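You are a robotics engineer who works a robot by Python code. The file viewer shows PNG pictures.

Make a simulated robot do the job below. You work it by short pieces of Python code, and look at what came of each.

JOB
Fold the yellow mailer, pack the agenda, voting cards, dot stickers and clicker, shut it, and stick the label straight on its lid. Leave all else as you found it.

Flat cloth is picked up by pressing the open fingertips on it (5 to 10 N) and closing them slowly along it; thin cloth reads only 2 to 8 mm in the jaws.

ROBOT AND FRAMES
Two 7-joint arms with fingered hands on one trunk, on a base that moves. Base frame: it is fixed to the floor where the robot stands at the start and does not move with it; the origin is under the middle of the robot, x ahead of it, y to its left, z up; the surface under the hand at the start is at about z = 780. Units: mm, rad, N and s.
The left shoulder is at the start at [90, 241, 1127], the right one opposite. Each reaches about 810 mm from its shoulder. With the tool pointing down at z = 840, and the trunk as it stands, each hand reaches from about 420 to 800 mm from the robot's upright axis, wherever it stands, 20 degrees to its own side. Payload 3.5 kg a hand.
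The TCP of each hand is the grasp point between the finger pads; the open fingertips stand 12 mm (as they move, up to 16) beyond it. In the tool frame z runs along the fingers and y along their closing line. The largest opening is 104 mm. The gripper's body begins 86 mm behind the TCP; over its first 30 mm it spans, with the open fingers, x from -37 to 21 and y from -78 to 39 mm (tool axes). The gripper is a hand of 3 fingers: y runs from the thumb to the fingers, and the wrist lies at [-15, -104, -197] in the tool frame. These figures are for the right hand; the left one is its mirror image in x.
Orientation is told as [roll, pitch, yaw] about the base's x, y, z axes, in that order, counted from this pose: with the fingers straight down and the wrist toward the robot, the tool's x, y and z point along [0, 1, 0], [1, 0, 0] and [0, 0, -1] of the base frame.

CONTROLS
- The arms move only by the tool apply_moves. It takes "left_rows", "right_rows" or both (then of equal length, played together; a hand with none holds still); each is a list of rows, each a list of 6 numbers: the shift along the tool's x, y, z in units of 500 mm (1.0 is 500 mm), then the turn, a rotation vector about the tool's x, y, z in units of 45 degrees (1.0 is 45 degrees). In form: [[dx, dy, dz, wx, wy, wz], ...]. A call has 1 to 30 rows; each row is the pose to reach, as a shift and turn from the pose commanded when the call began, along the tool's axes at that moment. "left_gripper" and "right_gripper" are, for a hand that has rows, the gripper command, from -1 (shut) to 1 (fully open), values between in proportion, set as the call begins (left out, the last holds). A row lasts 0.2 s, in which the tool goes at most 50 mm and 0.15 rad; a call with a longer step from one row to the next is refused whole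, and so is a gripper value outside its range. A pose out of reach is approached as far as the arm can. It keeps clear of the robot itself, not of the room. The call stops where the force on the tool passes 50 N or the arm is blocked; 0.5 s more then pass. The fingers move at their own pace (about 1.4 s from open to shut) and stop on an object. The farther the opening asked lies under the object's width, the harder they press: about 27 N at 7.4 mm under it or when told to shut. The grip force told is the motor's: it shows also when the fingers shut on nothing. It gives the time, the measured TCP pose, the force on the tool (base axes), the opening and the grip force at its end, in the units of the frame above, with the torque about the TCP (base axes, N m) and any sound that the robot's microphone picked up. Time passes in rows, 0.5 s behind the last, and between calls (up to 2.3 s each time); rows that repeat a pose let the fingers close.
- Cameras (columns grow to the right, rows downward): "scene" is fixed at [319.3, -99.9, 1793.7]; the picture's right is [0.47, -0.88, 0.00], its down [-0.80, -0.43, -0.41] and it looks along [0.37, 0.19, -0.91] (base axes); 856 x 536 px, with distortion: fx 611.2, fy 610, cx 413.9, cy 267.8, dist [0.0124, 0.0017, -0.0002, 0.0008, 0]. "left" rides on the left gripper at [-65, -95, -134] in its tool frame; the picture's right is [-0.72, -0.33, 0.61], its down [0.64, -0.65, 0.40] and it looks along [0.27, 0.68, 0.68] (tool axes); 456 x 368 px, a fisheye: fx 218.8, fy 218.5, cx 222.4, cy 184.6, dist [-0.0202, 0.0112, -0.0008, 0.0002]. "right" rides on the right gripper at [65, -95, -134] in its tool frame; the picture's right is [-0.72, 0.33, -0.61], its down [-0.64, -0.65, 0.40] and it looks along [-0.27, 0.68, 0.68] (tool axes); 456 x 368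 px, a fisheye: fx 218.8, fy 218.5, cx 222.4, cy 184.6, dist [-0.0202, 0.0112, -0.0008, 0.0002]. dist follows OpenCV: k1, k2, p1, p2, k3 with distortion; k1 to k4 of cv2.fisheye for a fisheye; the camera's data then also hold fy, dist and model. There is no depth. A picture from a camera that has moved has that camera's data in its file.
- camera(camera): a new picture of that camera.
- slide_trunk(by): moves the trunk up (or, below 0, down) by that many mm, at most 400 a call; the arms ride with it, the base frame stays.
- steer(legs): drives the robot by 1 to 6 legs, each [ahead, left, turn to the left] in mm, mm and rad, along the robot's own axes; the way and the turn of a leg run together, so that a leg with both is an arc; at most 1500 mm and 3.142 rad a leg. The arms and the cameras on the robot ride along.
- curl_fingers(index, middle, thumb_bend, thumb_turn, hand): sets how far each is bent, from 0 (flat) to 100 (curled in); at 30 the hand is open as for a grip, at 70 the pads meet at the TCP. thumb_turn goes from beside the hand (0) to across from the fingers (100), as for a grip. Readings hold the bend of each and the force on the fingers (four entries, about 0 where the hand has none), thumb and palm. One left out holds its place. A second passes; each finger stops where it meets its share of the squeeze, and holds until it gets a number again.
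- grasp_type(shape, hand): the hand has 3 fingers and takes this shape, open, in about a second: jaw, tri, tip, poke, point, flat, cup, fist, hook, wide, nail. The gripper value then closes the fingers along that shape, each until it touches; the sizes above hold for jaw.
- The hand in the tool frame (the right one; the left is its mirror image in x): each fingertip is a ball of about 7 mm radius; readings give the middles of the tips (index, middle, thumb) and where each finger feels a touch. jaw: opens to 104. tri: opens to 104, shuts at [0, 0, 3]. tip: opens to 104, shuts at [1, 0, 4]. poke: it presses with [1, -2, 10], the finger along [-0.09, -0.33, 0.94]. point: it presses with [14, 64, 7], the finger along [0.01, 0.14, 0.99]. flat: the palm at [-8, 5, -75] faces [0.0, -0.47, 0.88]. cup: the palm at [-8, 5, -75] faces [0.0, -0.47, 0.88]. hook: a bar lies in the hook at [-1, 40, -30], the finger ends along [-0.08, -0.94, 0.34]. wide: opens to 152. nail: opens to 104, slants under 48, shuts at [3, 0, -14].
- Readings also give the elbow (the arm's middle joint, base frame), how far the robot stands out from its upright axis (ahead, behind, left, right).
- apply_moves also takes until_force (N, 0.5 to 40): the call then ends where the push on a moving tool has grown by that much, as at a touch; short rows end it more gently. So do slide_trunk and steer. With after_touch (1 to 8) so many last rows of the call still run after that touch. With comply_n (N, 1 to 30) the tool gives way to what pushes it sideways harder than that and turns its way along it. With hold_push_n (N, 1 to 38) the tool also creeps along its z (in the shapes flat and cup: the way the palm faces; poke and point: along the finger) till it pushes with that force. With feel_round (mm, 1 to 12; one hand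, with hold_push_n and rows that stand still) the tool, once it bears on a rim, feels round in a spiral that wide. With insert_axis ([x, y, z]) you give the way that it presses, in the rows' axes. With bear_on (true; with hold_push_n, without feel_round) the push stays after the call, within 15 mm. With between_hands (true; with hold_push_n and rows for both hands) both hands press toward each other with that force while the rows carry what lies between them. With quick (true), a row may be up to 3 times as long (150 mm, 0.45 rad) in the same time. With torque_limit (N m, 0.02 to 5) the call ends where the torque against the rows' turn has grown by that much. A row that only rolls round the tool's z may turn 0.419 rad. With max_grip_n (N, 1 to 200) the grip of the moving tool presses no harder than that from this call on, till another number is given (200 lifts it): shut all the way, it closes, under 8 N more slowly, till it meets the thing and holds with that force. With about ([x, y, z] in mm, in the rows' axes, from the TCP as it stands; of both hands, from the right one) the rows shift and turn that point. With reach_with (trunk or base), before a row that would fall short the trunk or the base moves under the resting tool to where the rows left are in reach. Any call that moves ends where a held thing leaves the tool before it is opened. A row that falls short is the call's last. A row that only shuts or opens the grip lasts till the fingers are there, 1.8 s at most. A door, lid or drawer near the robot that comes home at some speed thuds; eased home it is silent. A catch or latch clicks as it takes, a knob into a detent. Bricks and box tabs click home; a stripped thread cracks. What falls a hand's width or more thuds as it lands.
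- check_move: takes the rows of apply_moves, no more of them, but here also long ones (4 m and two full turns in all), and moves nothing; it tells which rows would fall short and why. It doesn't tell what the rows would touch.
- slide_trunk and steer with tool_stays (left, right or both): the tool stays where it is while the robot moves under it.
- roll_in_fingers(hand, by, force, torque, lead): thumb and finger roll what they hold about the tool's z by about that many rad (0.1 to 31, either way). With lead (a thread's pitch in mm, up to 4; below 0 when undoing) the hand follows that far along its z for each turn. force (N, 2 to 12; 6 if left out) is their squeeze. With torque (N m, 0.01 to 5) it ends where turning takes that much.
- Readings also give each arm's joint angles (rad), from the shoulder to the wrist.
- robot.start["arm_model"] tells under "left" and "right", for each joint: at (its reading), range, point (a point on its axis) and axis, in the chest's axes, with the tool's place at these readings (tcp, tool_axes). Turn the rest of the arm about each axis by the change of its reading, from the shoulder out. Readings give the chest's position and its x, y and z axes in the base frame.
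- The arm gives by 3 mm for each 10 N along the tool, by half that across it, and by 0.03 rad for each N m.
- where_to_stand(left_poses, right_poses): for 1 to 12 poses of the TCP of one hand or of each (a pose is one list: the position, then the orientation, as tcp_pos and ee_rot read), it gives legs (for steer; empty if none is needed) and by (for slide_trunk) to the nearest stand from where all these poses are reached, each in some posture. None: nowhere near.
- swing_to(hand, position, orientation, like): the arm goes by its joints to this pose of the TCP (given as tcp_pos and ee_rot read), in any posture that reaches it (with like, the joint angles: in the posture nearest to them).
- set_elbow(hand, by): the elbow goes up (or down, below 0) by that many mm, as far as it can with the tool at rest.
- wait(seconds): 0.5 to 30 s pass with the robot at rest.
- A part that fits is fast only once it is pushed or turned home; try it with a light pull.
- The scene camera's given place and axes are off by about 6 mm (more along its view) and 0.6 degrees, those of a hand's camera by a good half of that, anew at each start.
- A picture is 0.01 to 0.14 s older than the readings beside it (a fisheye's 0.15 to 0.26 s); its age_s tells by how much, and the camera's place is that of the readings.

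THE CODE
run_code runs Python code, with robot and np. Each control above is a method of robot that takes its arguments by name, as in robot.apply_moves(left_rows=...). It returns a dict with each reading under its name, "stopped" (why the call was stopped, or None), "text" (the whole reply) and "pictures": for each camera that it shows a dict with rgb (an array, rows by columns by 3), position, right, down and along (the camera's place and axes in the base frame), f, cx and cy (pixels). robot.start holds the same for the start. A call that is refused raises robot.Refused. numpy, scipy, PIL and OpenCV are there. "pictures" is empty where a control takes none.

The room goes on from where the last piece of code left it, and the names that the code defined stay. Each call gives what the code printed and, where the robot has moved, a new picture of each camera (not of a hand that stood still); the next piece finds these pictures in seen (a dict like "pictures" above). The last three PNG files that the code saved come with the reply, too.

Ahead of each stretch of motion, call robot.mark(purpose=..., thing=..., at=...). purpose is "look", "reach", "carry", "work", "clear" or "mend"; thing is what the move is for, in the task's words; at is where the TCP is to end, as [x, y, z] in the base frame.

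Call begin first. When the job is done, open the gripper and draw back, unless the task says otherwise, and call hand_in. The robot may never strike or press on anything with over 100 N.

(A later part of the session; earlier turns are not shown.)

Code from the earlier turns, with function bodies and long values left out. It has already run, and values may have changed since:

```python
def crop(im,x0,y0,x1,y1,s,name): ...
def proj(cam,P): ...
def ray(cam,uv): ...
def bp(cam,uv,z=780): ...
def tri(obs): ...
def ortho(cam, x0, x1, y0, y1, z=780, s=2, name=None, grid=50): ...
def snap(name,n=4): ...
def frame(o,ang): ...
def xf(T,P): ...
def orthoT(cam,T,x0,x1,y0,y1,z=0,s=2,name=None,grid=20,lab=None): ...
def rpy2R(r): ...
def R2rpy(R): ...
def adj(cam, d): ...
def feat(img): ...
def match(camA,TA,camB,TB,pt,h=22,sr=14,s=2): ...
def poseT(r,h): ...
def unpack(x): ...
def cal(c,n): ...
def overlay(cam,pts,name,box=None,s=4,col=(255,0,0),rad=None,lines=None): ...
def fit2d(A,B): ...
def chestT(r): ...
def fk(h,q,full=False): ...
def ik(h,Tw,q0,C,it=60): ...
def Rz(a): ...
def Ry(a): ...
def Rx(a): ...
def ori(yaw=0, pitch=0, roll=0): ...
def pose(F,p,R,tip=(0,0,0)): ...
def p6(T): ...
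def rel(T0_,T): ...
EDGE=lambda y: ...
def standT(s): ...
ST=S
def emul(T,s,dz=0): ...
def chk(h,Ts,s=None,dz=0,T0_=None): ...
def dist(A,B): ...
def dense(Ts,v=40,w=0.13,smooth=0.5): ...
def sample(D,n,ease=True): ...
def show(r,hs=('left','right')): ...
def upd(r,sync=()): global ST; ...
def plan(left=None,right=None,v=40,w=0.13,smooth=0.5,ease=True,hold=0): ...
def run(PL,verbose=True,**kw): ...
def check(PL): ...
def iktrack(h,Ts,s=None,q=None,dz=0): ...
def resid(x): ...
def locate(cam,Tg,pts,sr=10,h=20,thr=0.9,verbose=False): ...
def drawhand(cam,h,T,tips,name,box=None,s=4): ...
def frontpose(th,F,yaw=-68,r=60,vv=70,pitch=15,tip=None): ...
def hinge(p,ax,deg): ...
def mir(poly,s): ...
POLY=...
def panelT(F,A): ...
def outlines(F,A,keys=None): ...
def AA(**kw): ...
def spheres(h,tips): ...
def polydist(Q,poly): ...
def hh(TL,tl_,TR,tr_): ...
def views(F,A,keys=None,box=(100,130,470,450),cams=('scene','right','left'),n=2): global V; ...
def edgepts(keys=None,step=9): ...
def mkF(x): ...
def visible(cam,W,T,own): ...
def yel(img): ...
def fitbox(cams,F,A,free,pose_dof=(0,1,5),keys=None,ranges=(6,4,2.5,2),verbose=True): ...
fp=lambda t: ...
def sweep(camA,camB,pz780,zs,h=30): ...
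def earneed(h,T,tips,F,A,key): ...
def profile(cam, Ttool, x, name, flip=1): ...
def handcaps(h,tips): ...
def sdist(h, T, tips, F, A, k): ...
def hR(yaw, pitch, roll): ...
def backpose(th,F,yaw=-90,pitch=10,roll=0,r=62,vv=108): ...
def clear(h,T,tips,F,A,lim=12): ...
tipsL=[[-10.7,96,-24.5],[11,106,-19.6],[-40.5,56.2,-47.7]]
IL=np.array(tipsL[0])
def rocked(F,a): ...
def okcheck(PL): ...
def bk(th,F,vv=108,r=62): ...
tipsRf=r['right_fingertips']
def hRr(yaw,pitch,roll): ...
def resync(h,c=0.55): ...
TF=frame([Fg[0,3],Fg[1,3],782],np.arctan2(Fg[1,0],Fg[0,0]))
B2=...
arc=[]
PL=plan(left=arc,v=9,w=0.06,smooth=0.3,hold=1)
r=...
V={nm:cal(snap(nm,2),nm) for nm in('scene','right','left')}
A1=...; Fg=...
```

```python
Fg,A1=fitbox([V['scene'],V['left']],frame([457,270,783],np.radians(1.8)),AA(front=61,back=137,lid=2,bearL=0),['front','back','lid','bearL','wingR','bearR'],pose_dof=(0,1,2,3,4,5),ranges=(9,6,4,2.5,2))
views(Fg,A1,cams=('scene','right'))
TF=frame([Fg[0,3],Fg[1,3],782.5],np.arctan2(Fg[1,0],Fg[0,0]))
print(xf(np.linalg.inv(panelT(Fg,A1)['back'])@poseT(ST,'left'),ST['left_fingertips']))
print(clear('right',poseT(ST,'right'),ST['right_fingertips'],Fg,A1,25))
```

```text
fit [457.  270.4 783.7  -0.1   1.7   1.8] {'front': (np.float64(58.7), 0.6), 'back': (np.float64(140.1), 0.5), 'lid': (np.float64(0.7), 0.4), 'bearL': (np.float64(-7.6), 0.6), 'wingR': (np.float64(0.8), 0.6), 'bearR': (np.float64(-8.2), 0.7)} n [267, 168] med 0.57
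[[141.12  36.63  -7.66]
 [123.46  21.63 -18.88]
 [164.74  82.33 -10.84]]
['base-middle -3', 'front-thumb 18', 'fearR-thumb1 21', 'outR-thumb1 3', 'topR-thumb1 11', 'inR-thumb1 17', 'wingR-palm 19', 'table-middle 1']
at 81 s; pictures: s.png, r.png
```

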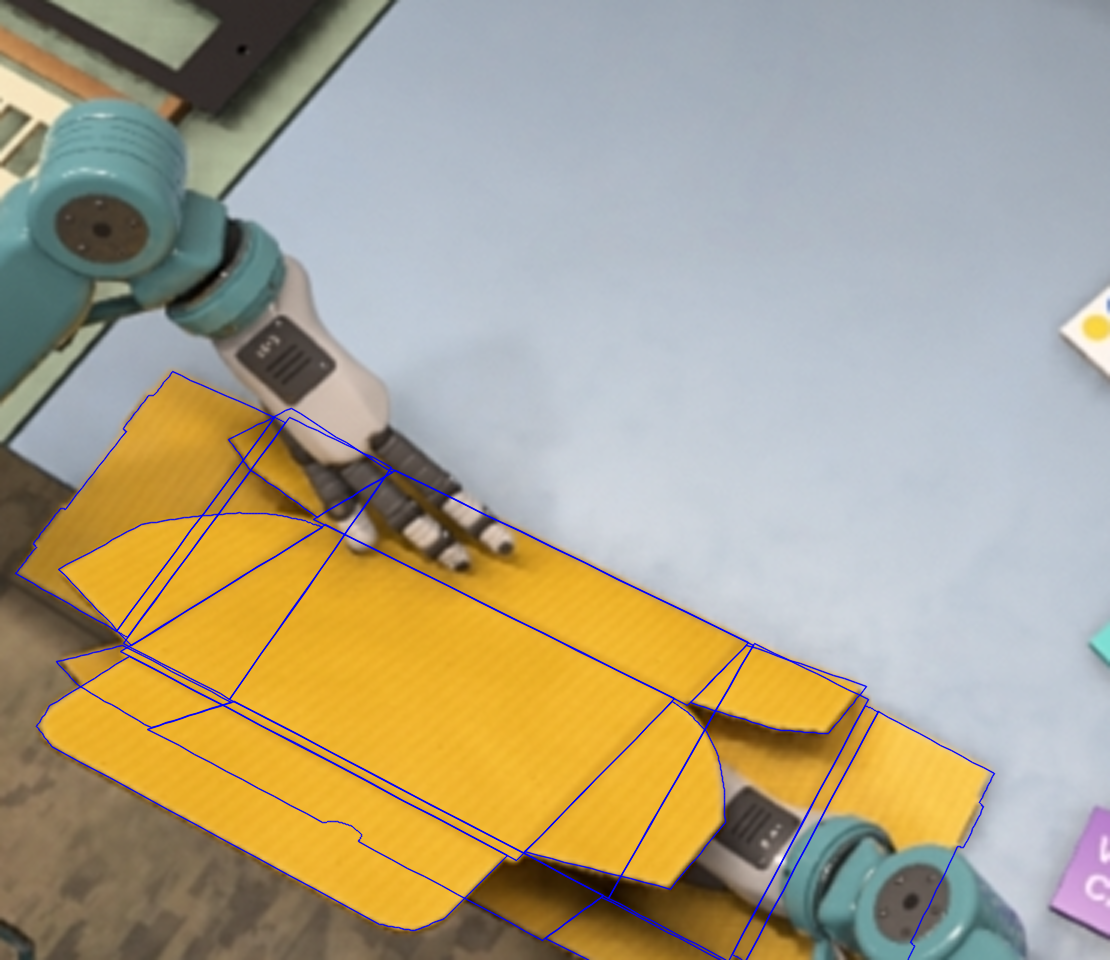

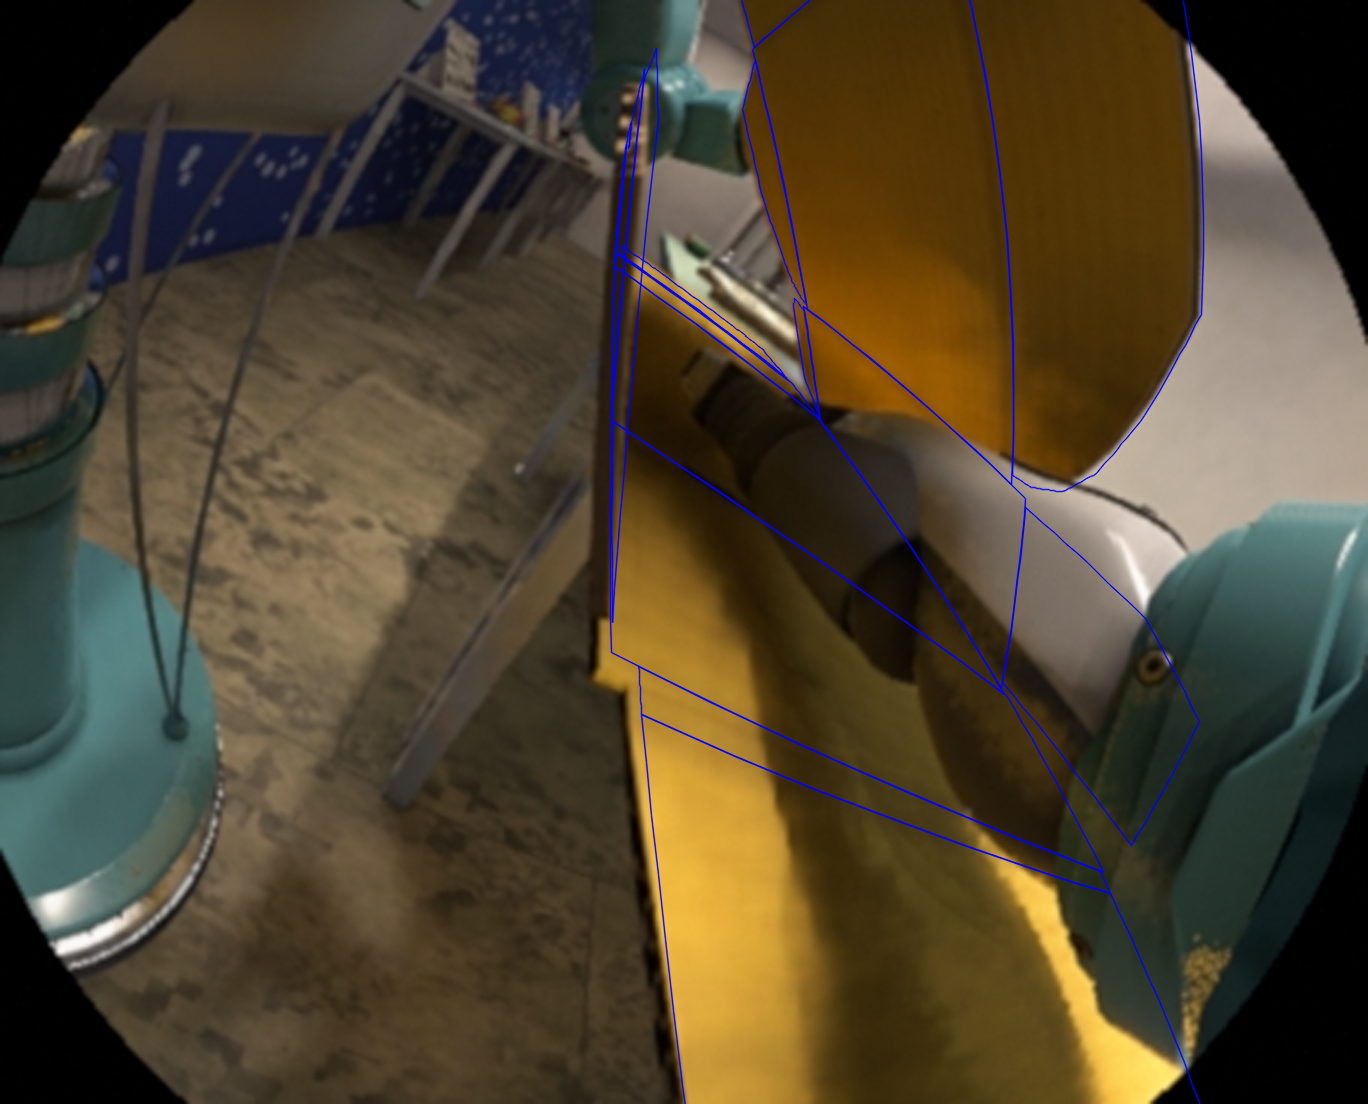

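```python
resync('left',0.3)
arc=[backpose(th,TF,yaw,pitch,roll,r=60,vv=vv) for th,vv,yaw,pitch,roll in [(136,50,-100,-4,34),(126,70,-102,0,44),(116,88,-102,3,50),(106,100,-102,7,52)]]+[bk(t,TF,vv=106,r=58) for t in(95,85,75,65,60)]
robot.mark(purpose='clear',thing='back wall of the yellow mailer',at=[float(v) for v in arc[-1][:3,3]])
PL=plan(left=arc,v=13,w=0.09,smooth=0.3,hold=1)
if okcheck(PL): r=run(PL)
print(r.get('left_touch'),r['left_fingertips']);show(r,['right'])
V={nm:cal(snap(nm,2),nm) for nm in('scene','right','left')}
for b0 in(62,72):
    Fg,A1=fitbox([V['scene'],V['left']],TF,AA(front=61,back=b0,lid=0,bearL=5),['front','back','lid','bearL'],pose_dof=(0,1,5),ranges=(9,6,4,2.5,2))
views(Fg,A1,cams=('scene','left'))
```

```text
left 15 every row is in reach
t 85.1 stopped: None sound: []
  left [635.5 449.6 796. ] [  29.16   -9.91 -118.03] F [-0.5, 0.1, 1.2] open 96.0 g 0.1 ff [0.1, 0.1, 0.0, 0.1, 0.0, 0.1] q [ 0.83  0.44 -0.24  1.21  1.45 -1.61 -1.98]
None [[-11.0, 95.5, -25.6], [11.4, 102.5, -15.9], [-40.7, 56.7, -47.9]]
t 85.1 stopped: None sound: []
  right [427.6 143.6 729.4] [  8.71 -21.66  78.27] F [-0.7, 1.6, 25.3] open 96.3 g 0.1 ff [1.7, 23.8, 0.0, 0.0, 0.0, 0.0] q [ 1.15  0.96 -1.7   1.83  2.35 -0.45 -1.43]
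fit [456.6 271.1 782.5   0.    0.    1.8] {'front': (np.float64(61.6), 0.2), 'back': (np.float64(69.3), 0.3), 'lid': (np.float64(-0.3), 0.4), 'bearL': (np.float64(2.0), 0.4)} n [359, 287] med 0.61
fit [456.6 271.2 782.5   0.    0.    1.8] {'front': (np.float64(61.6), 0.2), 'back': (np.float64(69.5), 0.3), 'lid': (np.float64(-0.6), 0.4), 'bearL': (np.float64(-0.0), 0.4)} n [359, 301] med 0.64
at 85 s; pictures: scene, right, left, s.png, l.png
```

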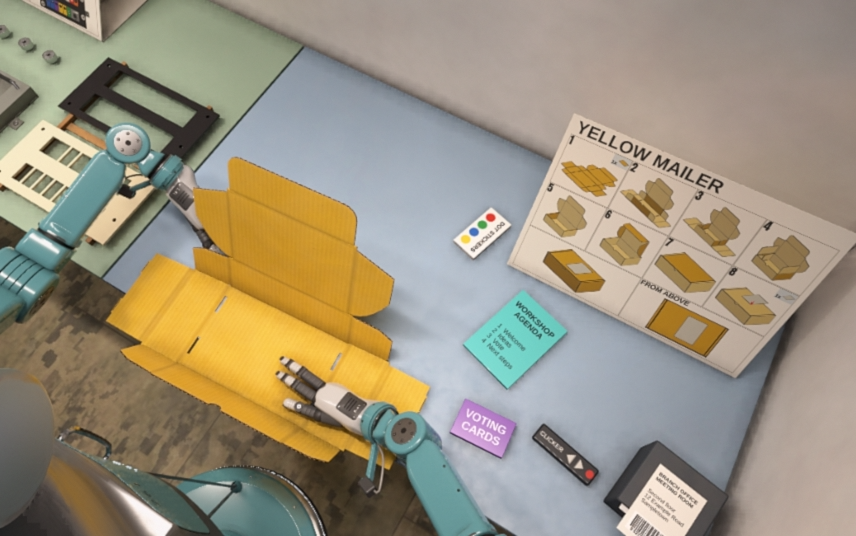

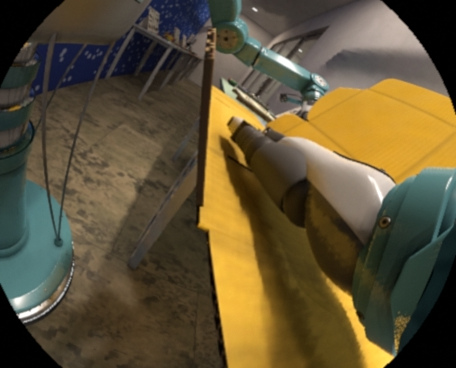

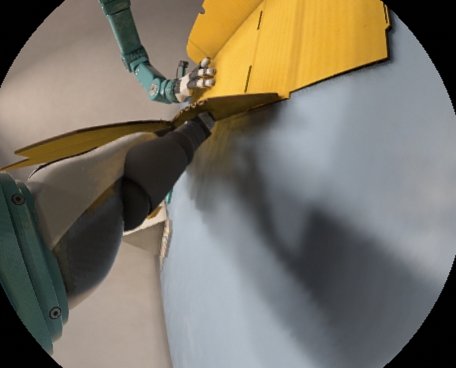

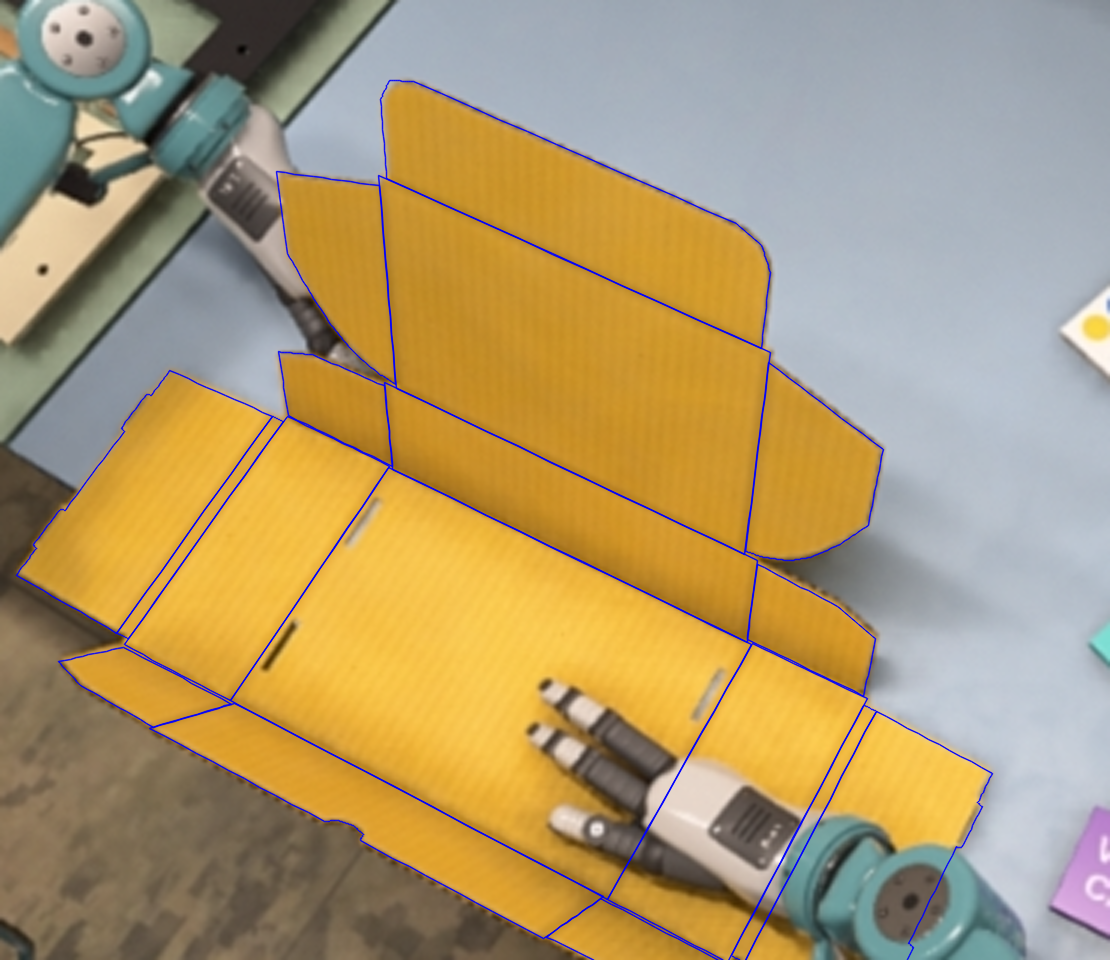

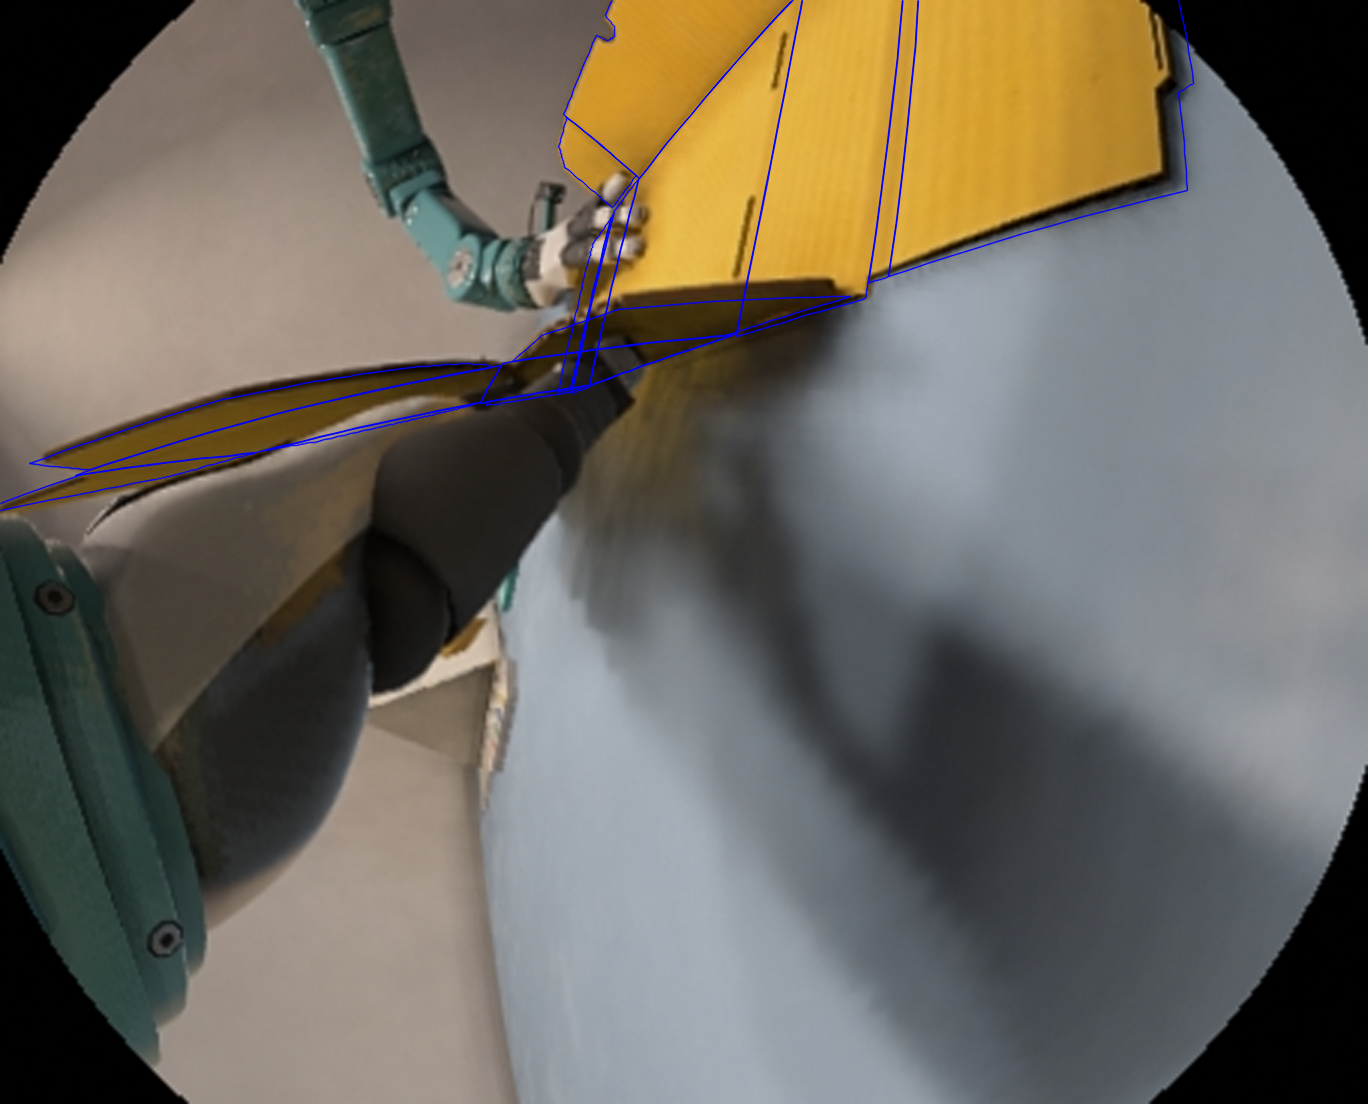

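```python
TF=Fg.copy();TF[2,3]=783;A=AA(front=61.6,back=69.4,bearL=5)
THK=3.0
def touchpose(h,tips,F,A,k,uv,R,push=0.0,only=('index','middle')):
    Tp=panelT(F,A)[k];P,Rr,N=spheres(h,tips);ref=np.mean([tips[{'index':0,'middle':1,'thumb':2}[o]] for o in only],0)
    Rw=F[:3,:3]@R;T=np.eye(4);T[:3,:3]=Rw;T[:3,3]=xf(Tp,[uv[0],uv[1],0])-Rw@ref
    Q=xf(np.linalg.inv(Tp)@T,P);Q0=Q.copy();Q0[:,2]=-0.9;e=polydist(Q0,POLY[k])+0.9
    m=e<Rr;d=(Q[:,2]+np.sqrt(np.maximum(Rr**2-e**2,0)))[m].max()+THK
    T[:3,3]-=Tp[:3,2]*(d-push);return T
def upd_(A,**kw): B=dict(A);B.update(kw);return B
tipsL=[[-11,95.5,-25],[11.2,104,-18],[-40.7,56.7,-47.9]]
arc=[]
for e in range(0,166,11):
    yaw=np.interp(e,[0,40,90,165],[-101,-100,-90,-72]);pitch=np.interp(e,[0,90,165],[14,10,8]);roll=np.interp(e,[0,50,165],[15,0,-8])
    B=upd_(A,bearL=e,back=np.interp(e,[0,20,70,130,165],[70,76,72,65,62]))
    T=touchpose('left',tipsL,TF,B,'bearL',(80+np.interp(e,[0,60,165],[30,26,22]),121+54),hR(yaw,pitch,roll));arc.append(T)
    print(e,xf(np.linalg.inv(TF)@T,tipsL[:2]).round(0).ravel(),clear('left',T,tipsL,TF,B,9),hh(T,tipsL,poseT(ST,'right'),ST['right_fingertips']))
pre=[pose(TF,[128,150,38],hR(-101,14,26),IL)]
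PL=plan(left=pre+arc,v=11,w=0.08,smooth=0.3,hold=1);okcheck(PL)
for T in PL['left'][:9]: print(clear('left',T,tipsL,TF,A,9))
```

```text
0 [100. 183.  21. 118. 167.  22.] ['bearL-index 1'] ('middle', 'middle', 222)
11 [ 86. 185.  26. 105. 170.  26.] ['bearL-index 1'] ('middle', 'middle', 219)
22 [ 72. 185.  30.  92. 170.  28.] ['bearL-index 1'] ('middle', 'middle', 214)
33 [ 61. 182.  33.  81. 167.  30.] ['bearL-index 1'] ('middle', 'middle', 207)
44 [ 50. 176.  36.  71. 162.  32.] ['bearL-index 1'] ('middle', 'middle', 200)
55 [ 41. 167.  39.  62. 155.  33.] ['bearL-index 1'] ('middle', 'middle', 191)
66 [ 34. 159.  41.  56. 147.  35.] ['bearL-middle 1'] ('middle', 'middle', 182)
77 [ 30. 151.  43.  52. 140.  37.] ['bearL-middle 1'] ('middle', 'middle', 175)
88 [ 27. 142.  45.  49. 133.  39.] ['bearL-middle 1'] ('middle', 'middle', 167)
99 [ 26. 132.  46.  48. 124.  40.] ['bearL-middle 1'] ('middle', 'middle', 159)
110 [ 26. 122.  48.  48. 116.  41.] ['bearL-middle 1'] ('middle', 'middle', 151)
121 [ 27. 112.  48.  50. 107.  41.] ['bearL-middle 1'] ('middle', 'middle', 143)
132 [ 30. 102.  48.  53.  98.  40.] ['bearL-middle 1'] ('index', 'middle', 136)
143 [34. 92. 46. 58. 89. 38.] ['bearL-middle 1'] ('index', 'middle', 127)
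154 [40. 83. 44. 63. 81. 36.] ['bearL-middle 1'] ('index', 'middle', 119)
165 [47. 75. 40. 71. 74. 32.] ['bearL-middle 1'] ('index', 'middle', 113)
left 31 every row is in reach
['bearL-thumb 2']
['bearL-thumb 5']
['bearL-thumb 9']
[]
[]
[]
[]
[]
[]
at 85 s; pictures: scene
```

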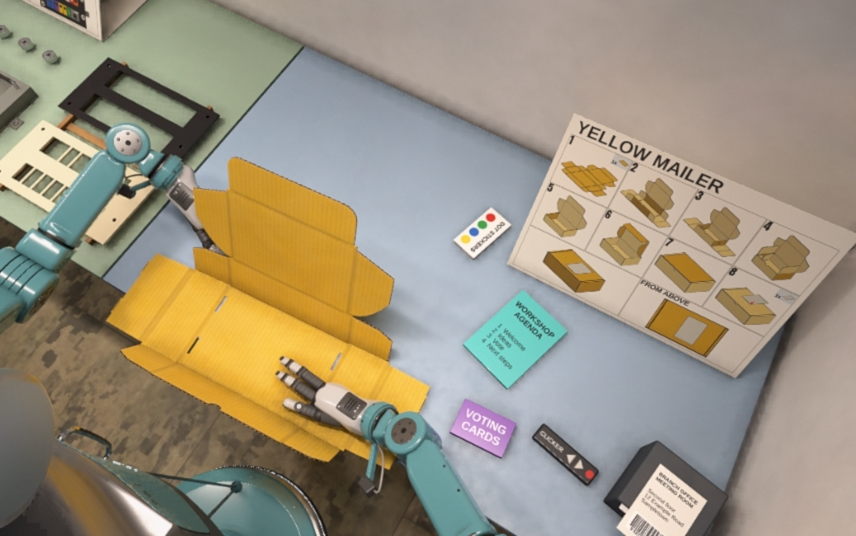

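```python
def earback(e,h='left',wall=None,push=0):
    s=1 if h=='left' else -1;k='bear'+('L' if s>0 else 'R')
    yaw=np.interp(e,[0,40,90,165],[-101,-100,-90,-72]);pitch=np.interp(e,[0,90,165],[14,10,8]);roll=np.interp(e,[0,50,165],[15,0,-8])
    B=upd_(A,back=np.interp(e,[0,20,70,130,165],[70,76,72,65,62]) if wall is None else wall);B[k]=e
    return touchpose(h,tipsL if s>0 else tipsRf,TF,B,k,(80+np.interp(e,[0,60,165],[30,26,22]),s*(121+52)),hR(yaw*s,pitch,roll*s),push)
arc=[earback(e) for e in range(0,166,11)]
robot.mark(purpose='work',thing='left back ear of the yellow mailer',at=[float(v) for v in arc[-1][:3,3]])
PL=plan(left=pre+arc,v=12,w=0.09,smooth=0.3,hold=1)
r=run(PL);print(r.get('left_touch'),r['left_fingertips']);show(r,['right'])
V={nm:cal(snap(nm,2),nm) for nm in('scene','right','left')}
Fg,A1=fitbox([V['scene'],V['left']],TF,upd_(A,back=64,bearL=155),['front','back','lid','bearL'],pose_dof=(0,1,5),ranges=(9,6,4,2.5,2))
views(Fg,A1,cams=('scene','left'))
```

```text
t 91.2 stopped: None sound: []
  left [472.4 433.9 785.4] [ -5.96  -6.65 -65.26] F [-0.4, 0.4, 0.4] open 0.2 g 0.1 ff [0.0, 0.7, 0.0, 0.0, 0.0, 0.0] q [ 0.25  0.53 -0.1   2.08  1.15 -1.46 -0.61]
[None, [14.6, 115.6, -20.9], None] [[-11.2, 95.6, -25.8], [11.3, 108.4, -22.8], [-40.7, 56.7, -47.9]]
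t 91.2 stopped: None sound: []
  right [427.8 143.6 729.6] [  8.71 -21.66  78.27] F [0.3, 2.1, 25.5] open 96.3 g 0.1 ff [1.5, 24.4, 0.1, 0.0, 0.0, 0.0] q [ 1.15  0.96 -1.7   1.83  2.35 -0.45 -1.43]
fit [458.6 271.  783.    0.    0.    1.6] {'front': (np.float64(59.9), 0.2), 'back': (np.float64(54.2), 0.4), 'lid': (np.float64(15.7), 0.7), 'bearL': (np.float64(160.1), 0.5)} n [276, 351] med 0.85
at 91 s; pictures: scene, left, s.png, l.png
```

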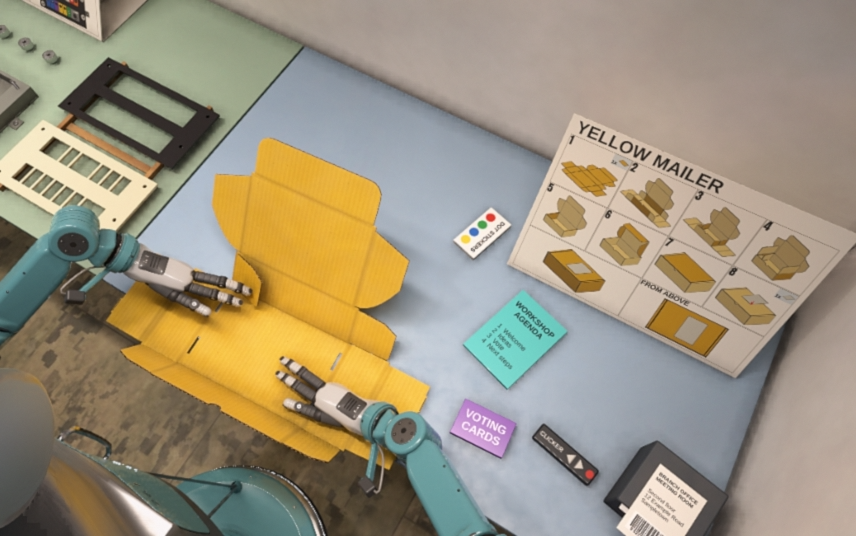

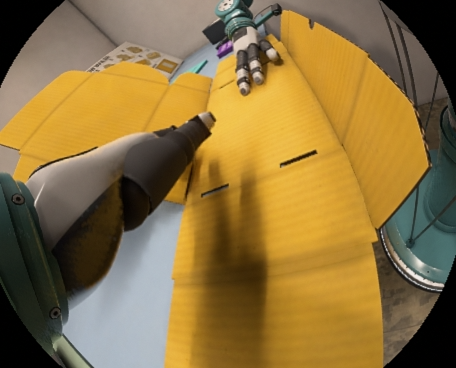

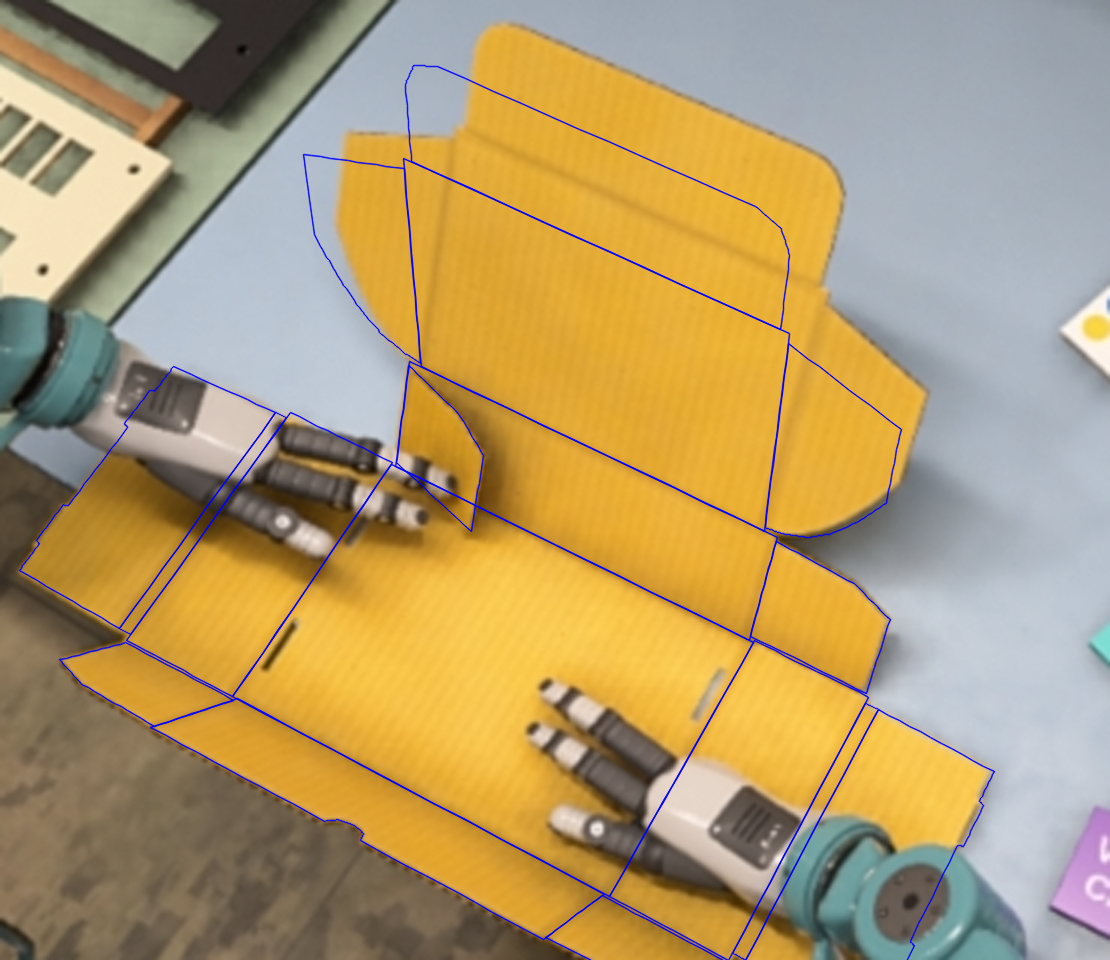

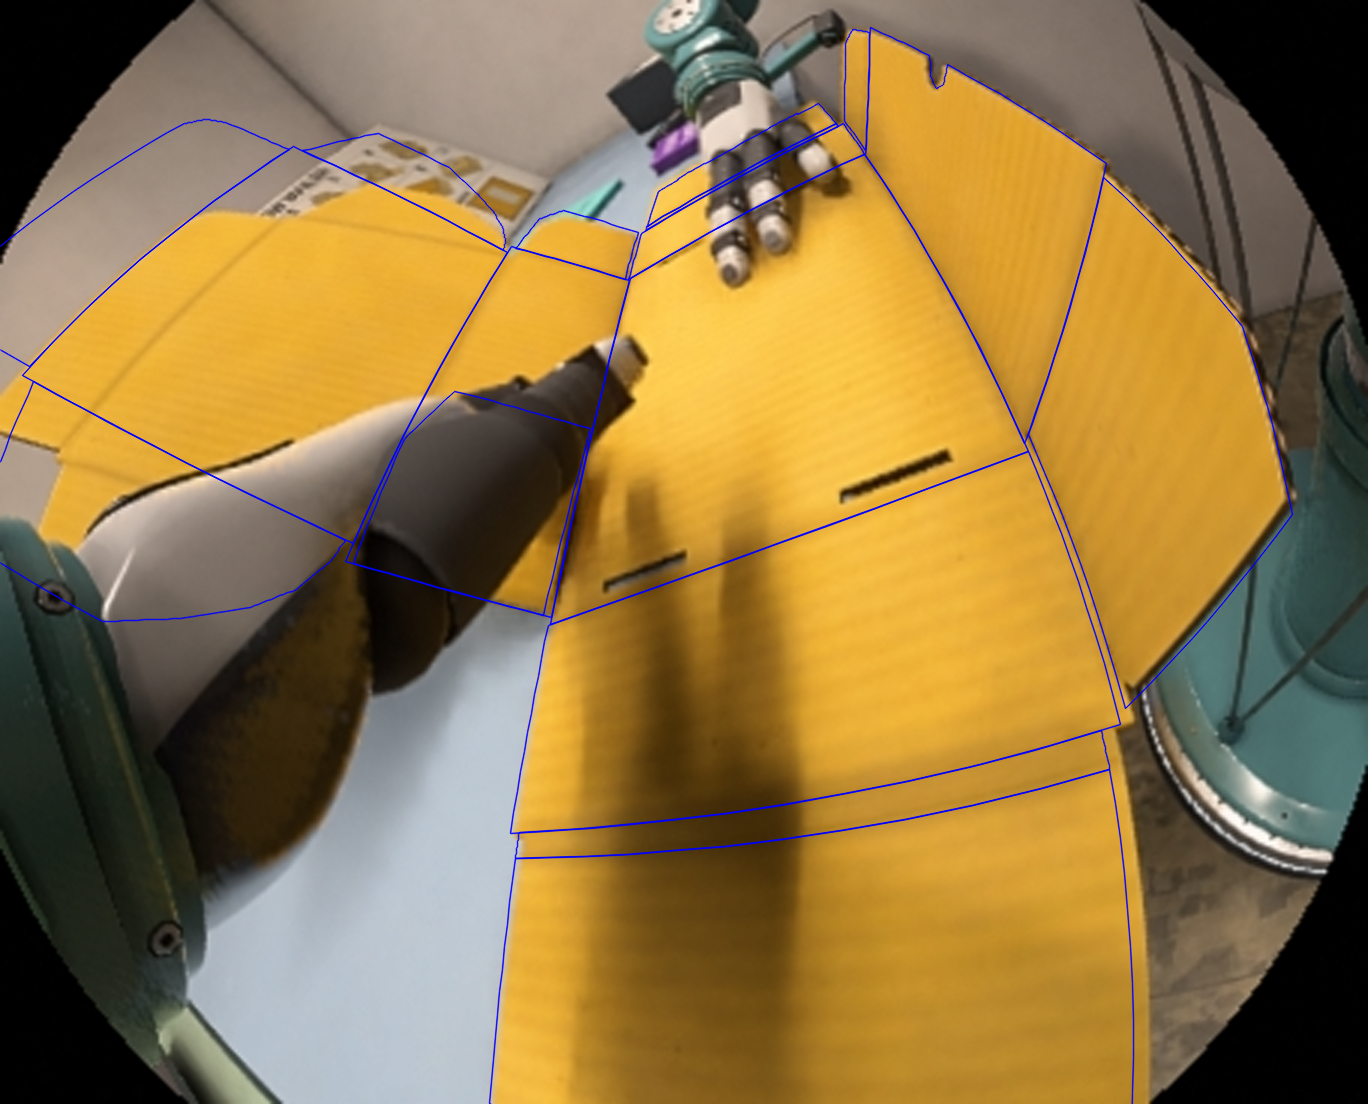

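```python
arc=[earback(e,wall=60) for e in range(154,59,-12)]+[pose(TF,[15,175,48],hR(-88,10,0),IL)]
robot.mark(purpose='clear',thing='left back ear of the yellow mailer',at=[float(v) for v in arc[-1][:3,3]])
r=run(plan(left=arc,v=18,w=0.1,smooth=0.3,hold=1));print(r.get('left_touch'))
V={nm:cal(snap(nm,2),nm) for nm in('scene','right','left')}
for b0 in(56,66):
    Fg,A1=fitbox([V['scene'],V['left']],TF,upd_(A,back=b0,bearL=80),['front','back','bearL'],pose_dof=(0,1,5),ranges=(9,6,4,2.5,2))
views(Fg,A1,cams=('scene','left'))
```

```text
t 93.5 stopped: None sound: []
  left [472.9 535.6 793.3] [  0.46  -8.42 -86.34] F [0.2, 0.0, -0.2] open 0.2 g 0.0 ff [0.1, 0.1, 0.1, 0.0, 0.1, 0.0] q [ 0.26  0.72  0.06  1.85  1.51 -1.61 -1.17]
None
fit [457.  267.9 783.    0.    0.    1.8] {'front': (np.float64(61.4), 0.2), 'back': (np.float64(54.0), 0.1), 'bearL': (np.float64(79.4), 0.4)} n [350, 366] med 0.87
fit [457.6 266.6 783.    0.    0.    1.8] {'front': (np.float64(60.8), 0.2), 'back': (np.float64(63.4), 0.2), 'bearL': (np.float64(71.8), 0.8)} n [279, 350] med 0.87
at 94 s; pictures: scene, right, left, s.png, l.png
```

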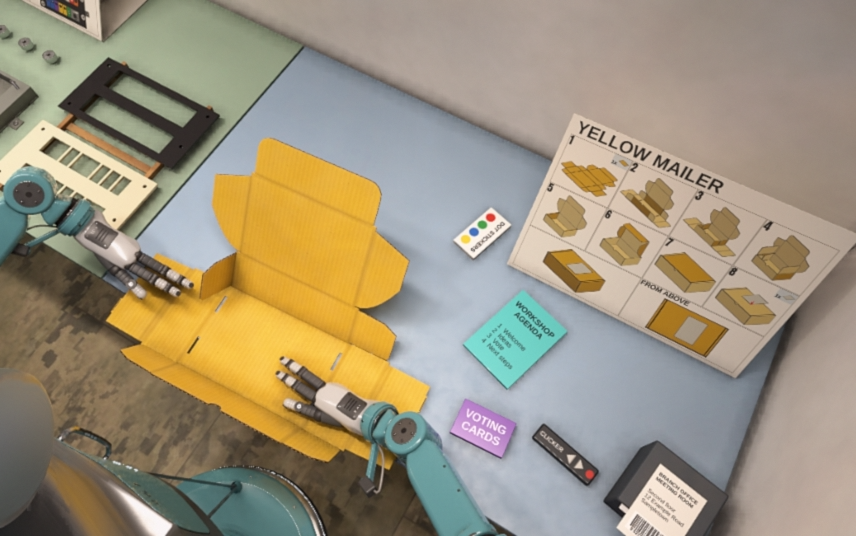

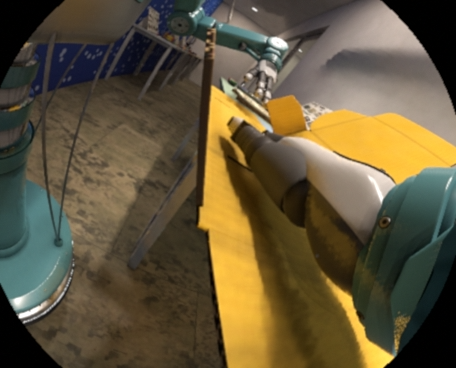

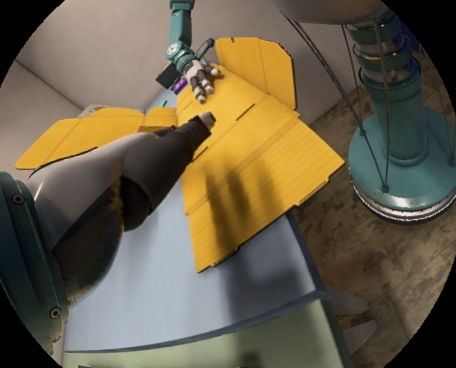

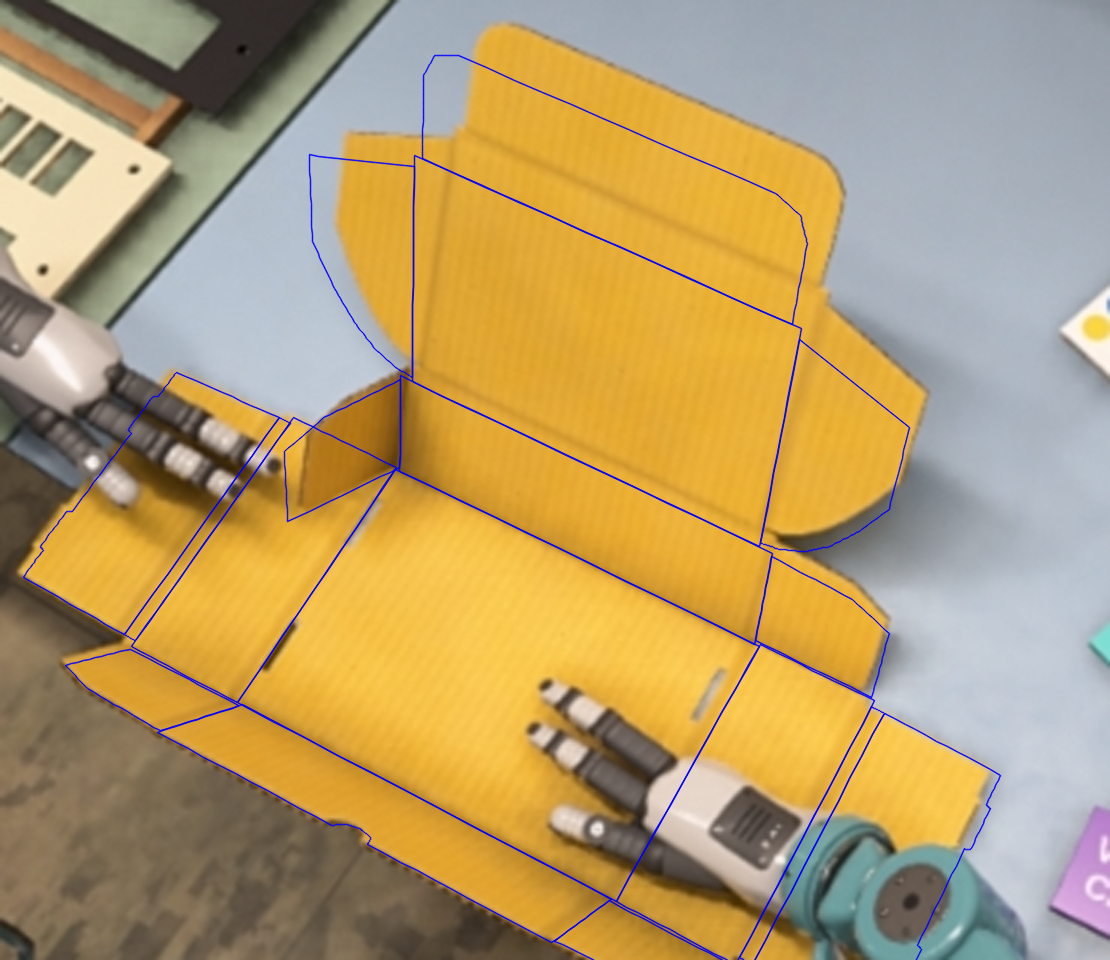

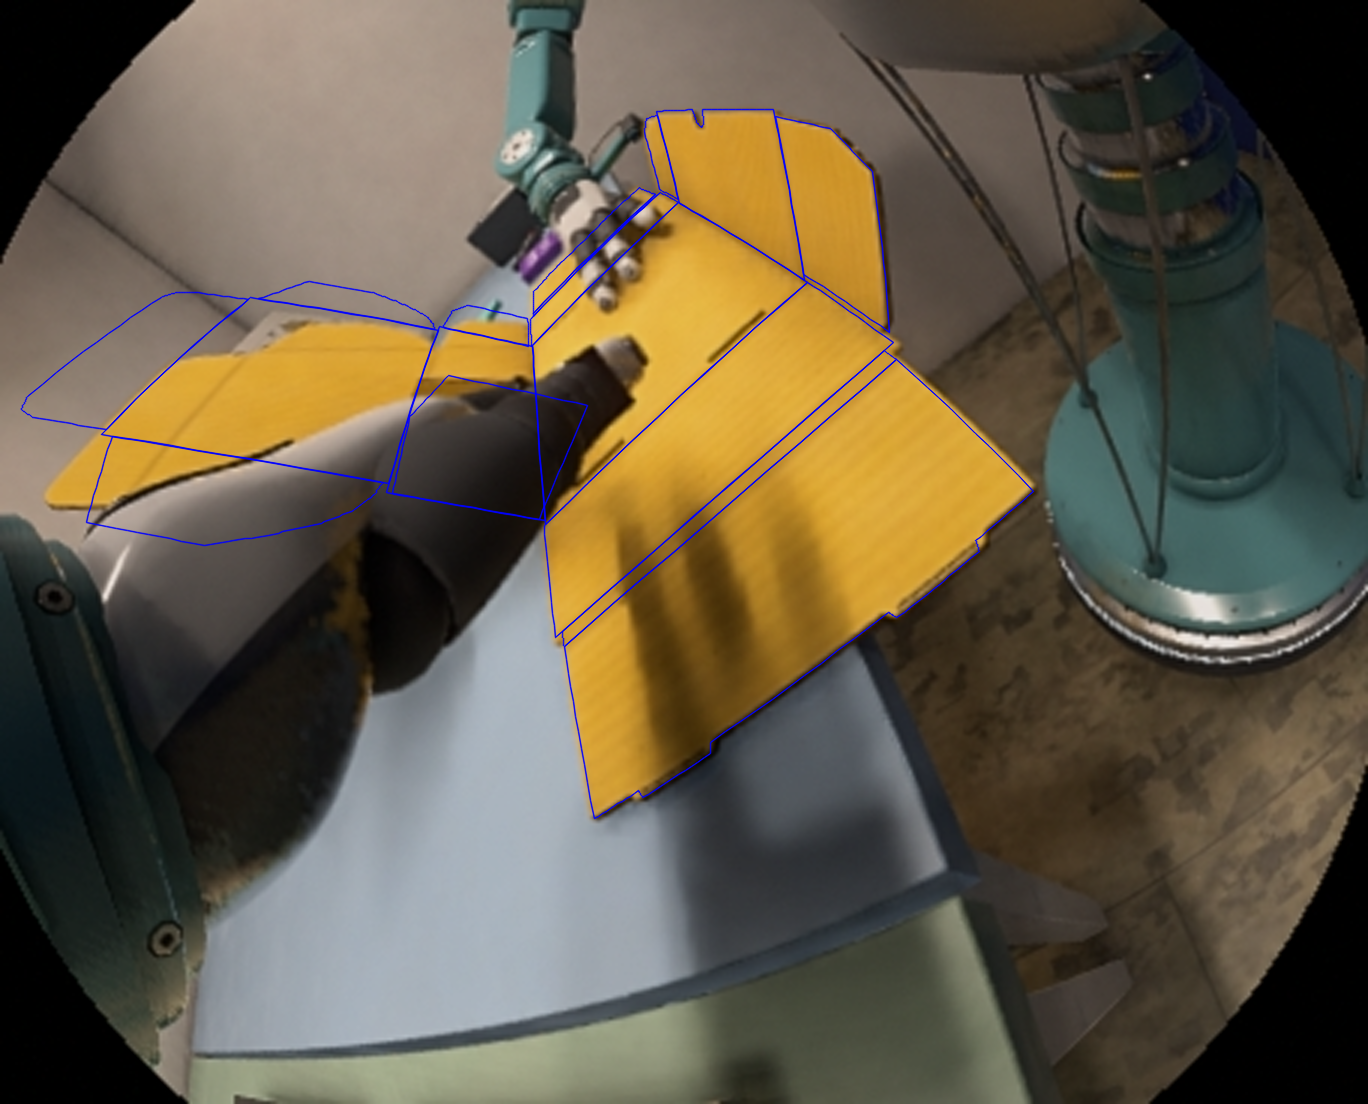

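```python
TF=frame([457,269.5,783],np.radians(1.8));A=AA(front=61.4,back=54,bearL=79.4)
tipsRf=[[11.5,95.5,-24.5],[-10.6,108,-23],[39.6,56.8,-47.3]];MR=np.array(tipsRf[1])
hold2=pose(TF,[56,-35,7],hRr(92,16,-11),MR)
print([(th,clear('right',hold2,tipsRf,TF,upd_(A,front=th),12)) for th in(140,160,176)])
def frontp(th,vv=25):
    yaw=np.interp(th,[60,120,176],[-82,-78,-76]);pitch=np.interp(th,[60,120,176],[20,14,8])
    return touchpose('left',tipsL,TF,upd_(A,front=th),'front',(-80-np.interp(th,[60,176],[44,52]),vv),hR(yaw,pitch,0))
arc=[frontp(t) for t in range(56,177,12)]
for t,T in zip(range(56,177,12),arc): print(t,xf(np.linalg.inv(TF)@T,tipsL[:2]).round(0).ravel(),clear('left',T,tipsL,TF,upd_(A,front=t),8),hh(T,tipsL,hold2,tipsRf))
app=[pose(TF,[-60,215,70],hR(-88,18,0),IL),pose(TF,[-150,190,60],hR(-86,22,0),IL),pose(TF,[-160,90,35],hR(-83,21,0),IL)]
PL=plan(left=app+arc[:1],v=35);okcheck(PL)
for T in PL['left']: print(clear('left',T,tipsL,TF,A,12),end='')
iktrack('left',app+arc[::2])
okcheck(plan(left=app+arc,v=35))
```

```text
[(140, ['base-middle -0', 'table-middle 2']), (160, ['base-middle -0', 'front-thumb 6', 'table-middle 2']), (176, ['base-middle -0', 'table-middle 2'])]
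56 [-148.   29.   17. -124.   21.   14.] ['front-palm 1', 'fearL-palm 2'] ('middle', 'thumb', 155)
68 [-137.   28.   32. -113.   22.   28.] ['front-palm 1', 'fearL-palm 3'] ('middle', 'thumb', 146)
80 [-121.   28.   43.  -97.   22.   39.] ['front-middle 1', 'fearL-palm 4'] ('middle', 'index', 136)
92 [-112.   28.   49.  -89.   22.   45.] ['front-middle 1'] ('middle', 'index', 130)
104 [-102.   28.   53.  -78.   22.   49.] ['front-middle 1'] ('middle', 'index', 122)
116 [-91.  28.  55. -67.  22.  50.] ['front-middle 1'] ('middle', 'index', 114)
128 [-79.  27.  54. -55.  23.  49.] ['front-middle 1'] ('middle', 'index', 104)
140 [-67.  27.  50. -43.  23.  45.] ['front-middle 1'] ('middle', 'index', 94)
152 [-56.  27.  42. -32.  23.  37.] ['front-middle 1'] ('middle', 'index', 85)
164 [-47.  27.  32. -23.  23.  27.] ['front-middle 1'] ('middle', 'index', 77)
176 [-41.  27.  20. -17.  23.  15.] ['base-middle 7', 'front-middle 1'] ('middle', 'index', 72)
left 11 every row is in reach
[][][][]['fearL-middle -1']['fearL-middle 5']['fearL-middle 12'][][]['fearL-palm 9']['front-palm 8', 'fearL-palm 8']    [-0.11  0.72  0.39  1.95  1.76 -1.63 -1.34] 0 0.0 elbow [124. 712. 912.] wrist [400. 728. 955.]
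    [-0.48  0.52  0.56  2.18  1.75 -1.6  -1.44] 0 0.0 elbow [ 24. 671. 914.] wrist [301. 707. 928.]
    [-0.5   0.36  0.28  2.36  1.43 -1.42 -1.32] 0 0.0 elbow [  3. 623. 897.] wrist [282. 604. 908.]
    [-0.42  0.28  0.04  2.36  1.18 -1.35 -1.22] 0 0.0 elbow [ 18. 593. 875.] wrist [292. 541. 894.]
    [-0.3   0.29  0.04  2.43  1.14 -1.43 -1.04] 0 0.0 elbow [ 48. 596. 862.] wrist [314. 538. 928.]
    [-0.22  0.3   0.02  2.46  1.09 -1.48 -0.92] 0 0.0 elbow [ 71. 597. 854.] wrist [327. 533. 948.]
    [-0.12  0.31 -0.    2.43  1.05 -1.53 -0.84] 0 0.0 elbow [ 99. 597. 847.] wrist [346. 528. 959.]
    [-0.04  0.31 -0.04  2.37  1.   -1.55 -0.81] 0 0.0 elbow [122. 595. 842.] wrist [367. 522. 958.]
    [-0.    0.3  -0.08  2.31  0.94 -1.54 -0.81] 0 0.0 elbow [132. 592. 840.] wrist [380. 516. 946.]
left 15 every row is in reach
at 94 s; pictures: scene
```

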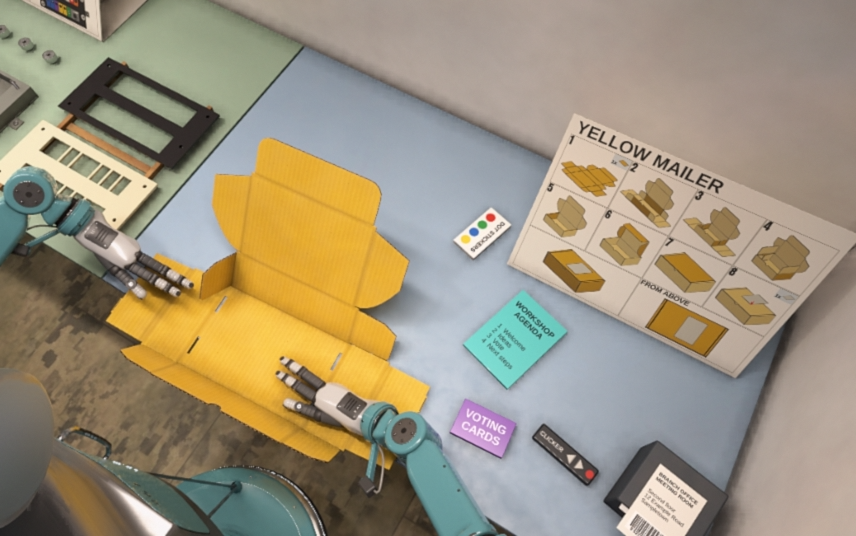

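```python
import inspect
views(TF,A)
print(app if 'app' in globals() else None)
```

```text
[array([[  1.  ,   0.06,   0.02, 395.4 ],
       [  0.07,  -0.95,  -0.31, 566.76],
       [  0.  ,   0.31,  -0.95, 800.03],
       [  0.  ,   0.  ,   0.  ,   1.  ]]), array([[  0.99,   0.09,   0.04, 303.68],
       [  0.1 ,  -0.92,  -0.37, 535.2 ],
       [  0.  ,   0.37,  -0.93, 784.32],
       [  0.  ,   0.  ,   0.  ,   1.  ]]), array([[  0.99,   0.14,   0.05, 292.46],
       [  0.15,  -0.92,  -0.35, 435.96],
       [  0.  ,   0.36,  -0.93, 760.72],
       [  0.  ,   0.  ,   0.  ,   1.  ]])]
at 94 s; pictures: s.png, r.png, l.png
```

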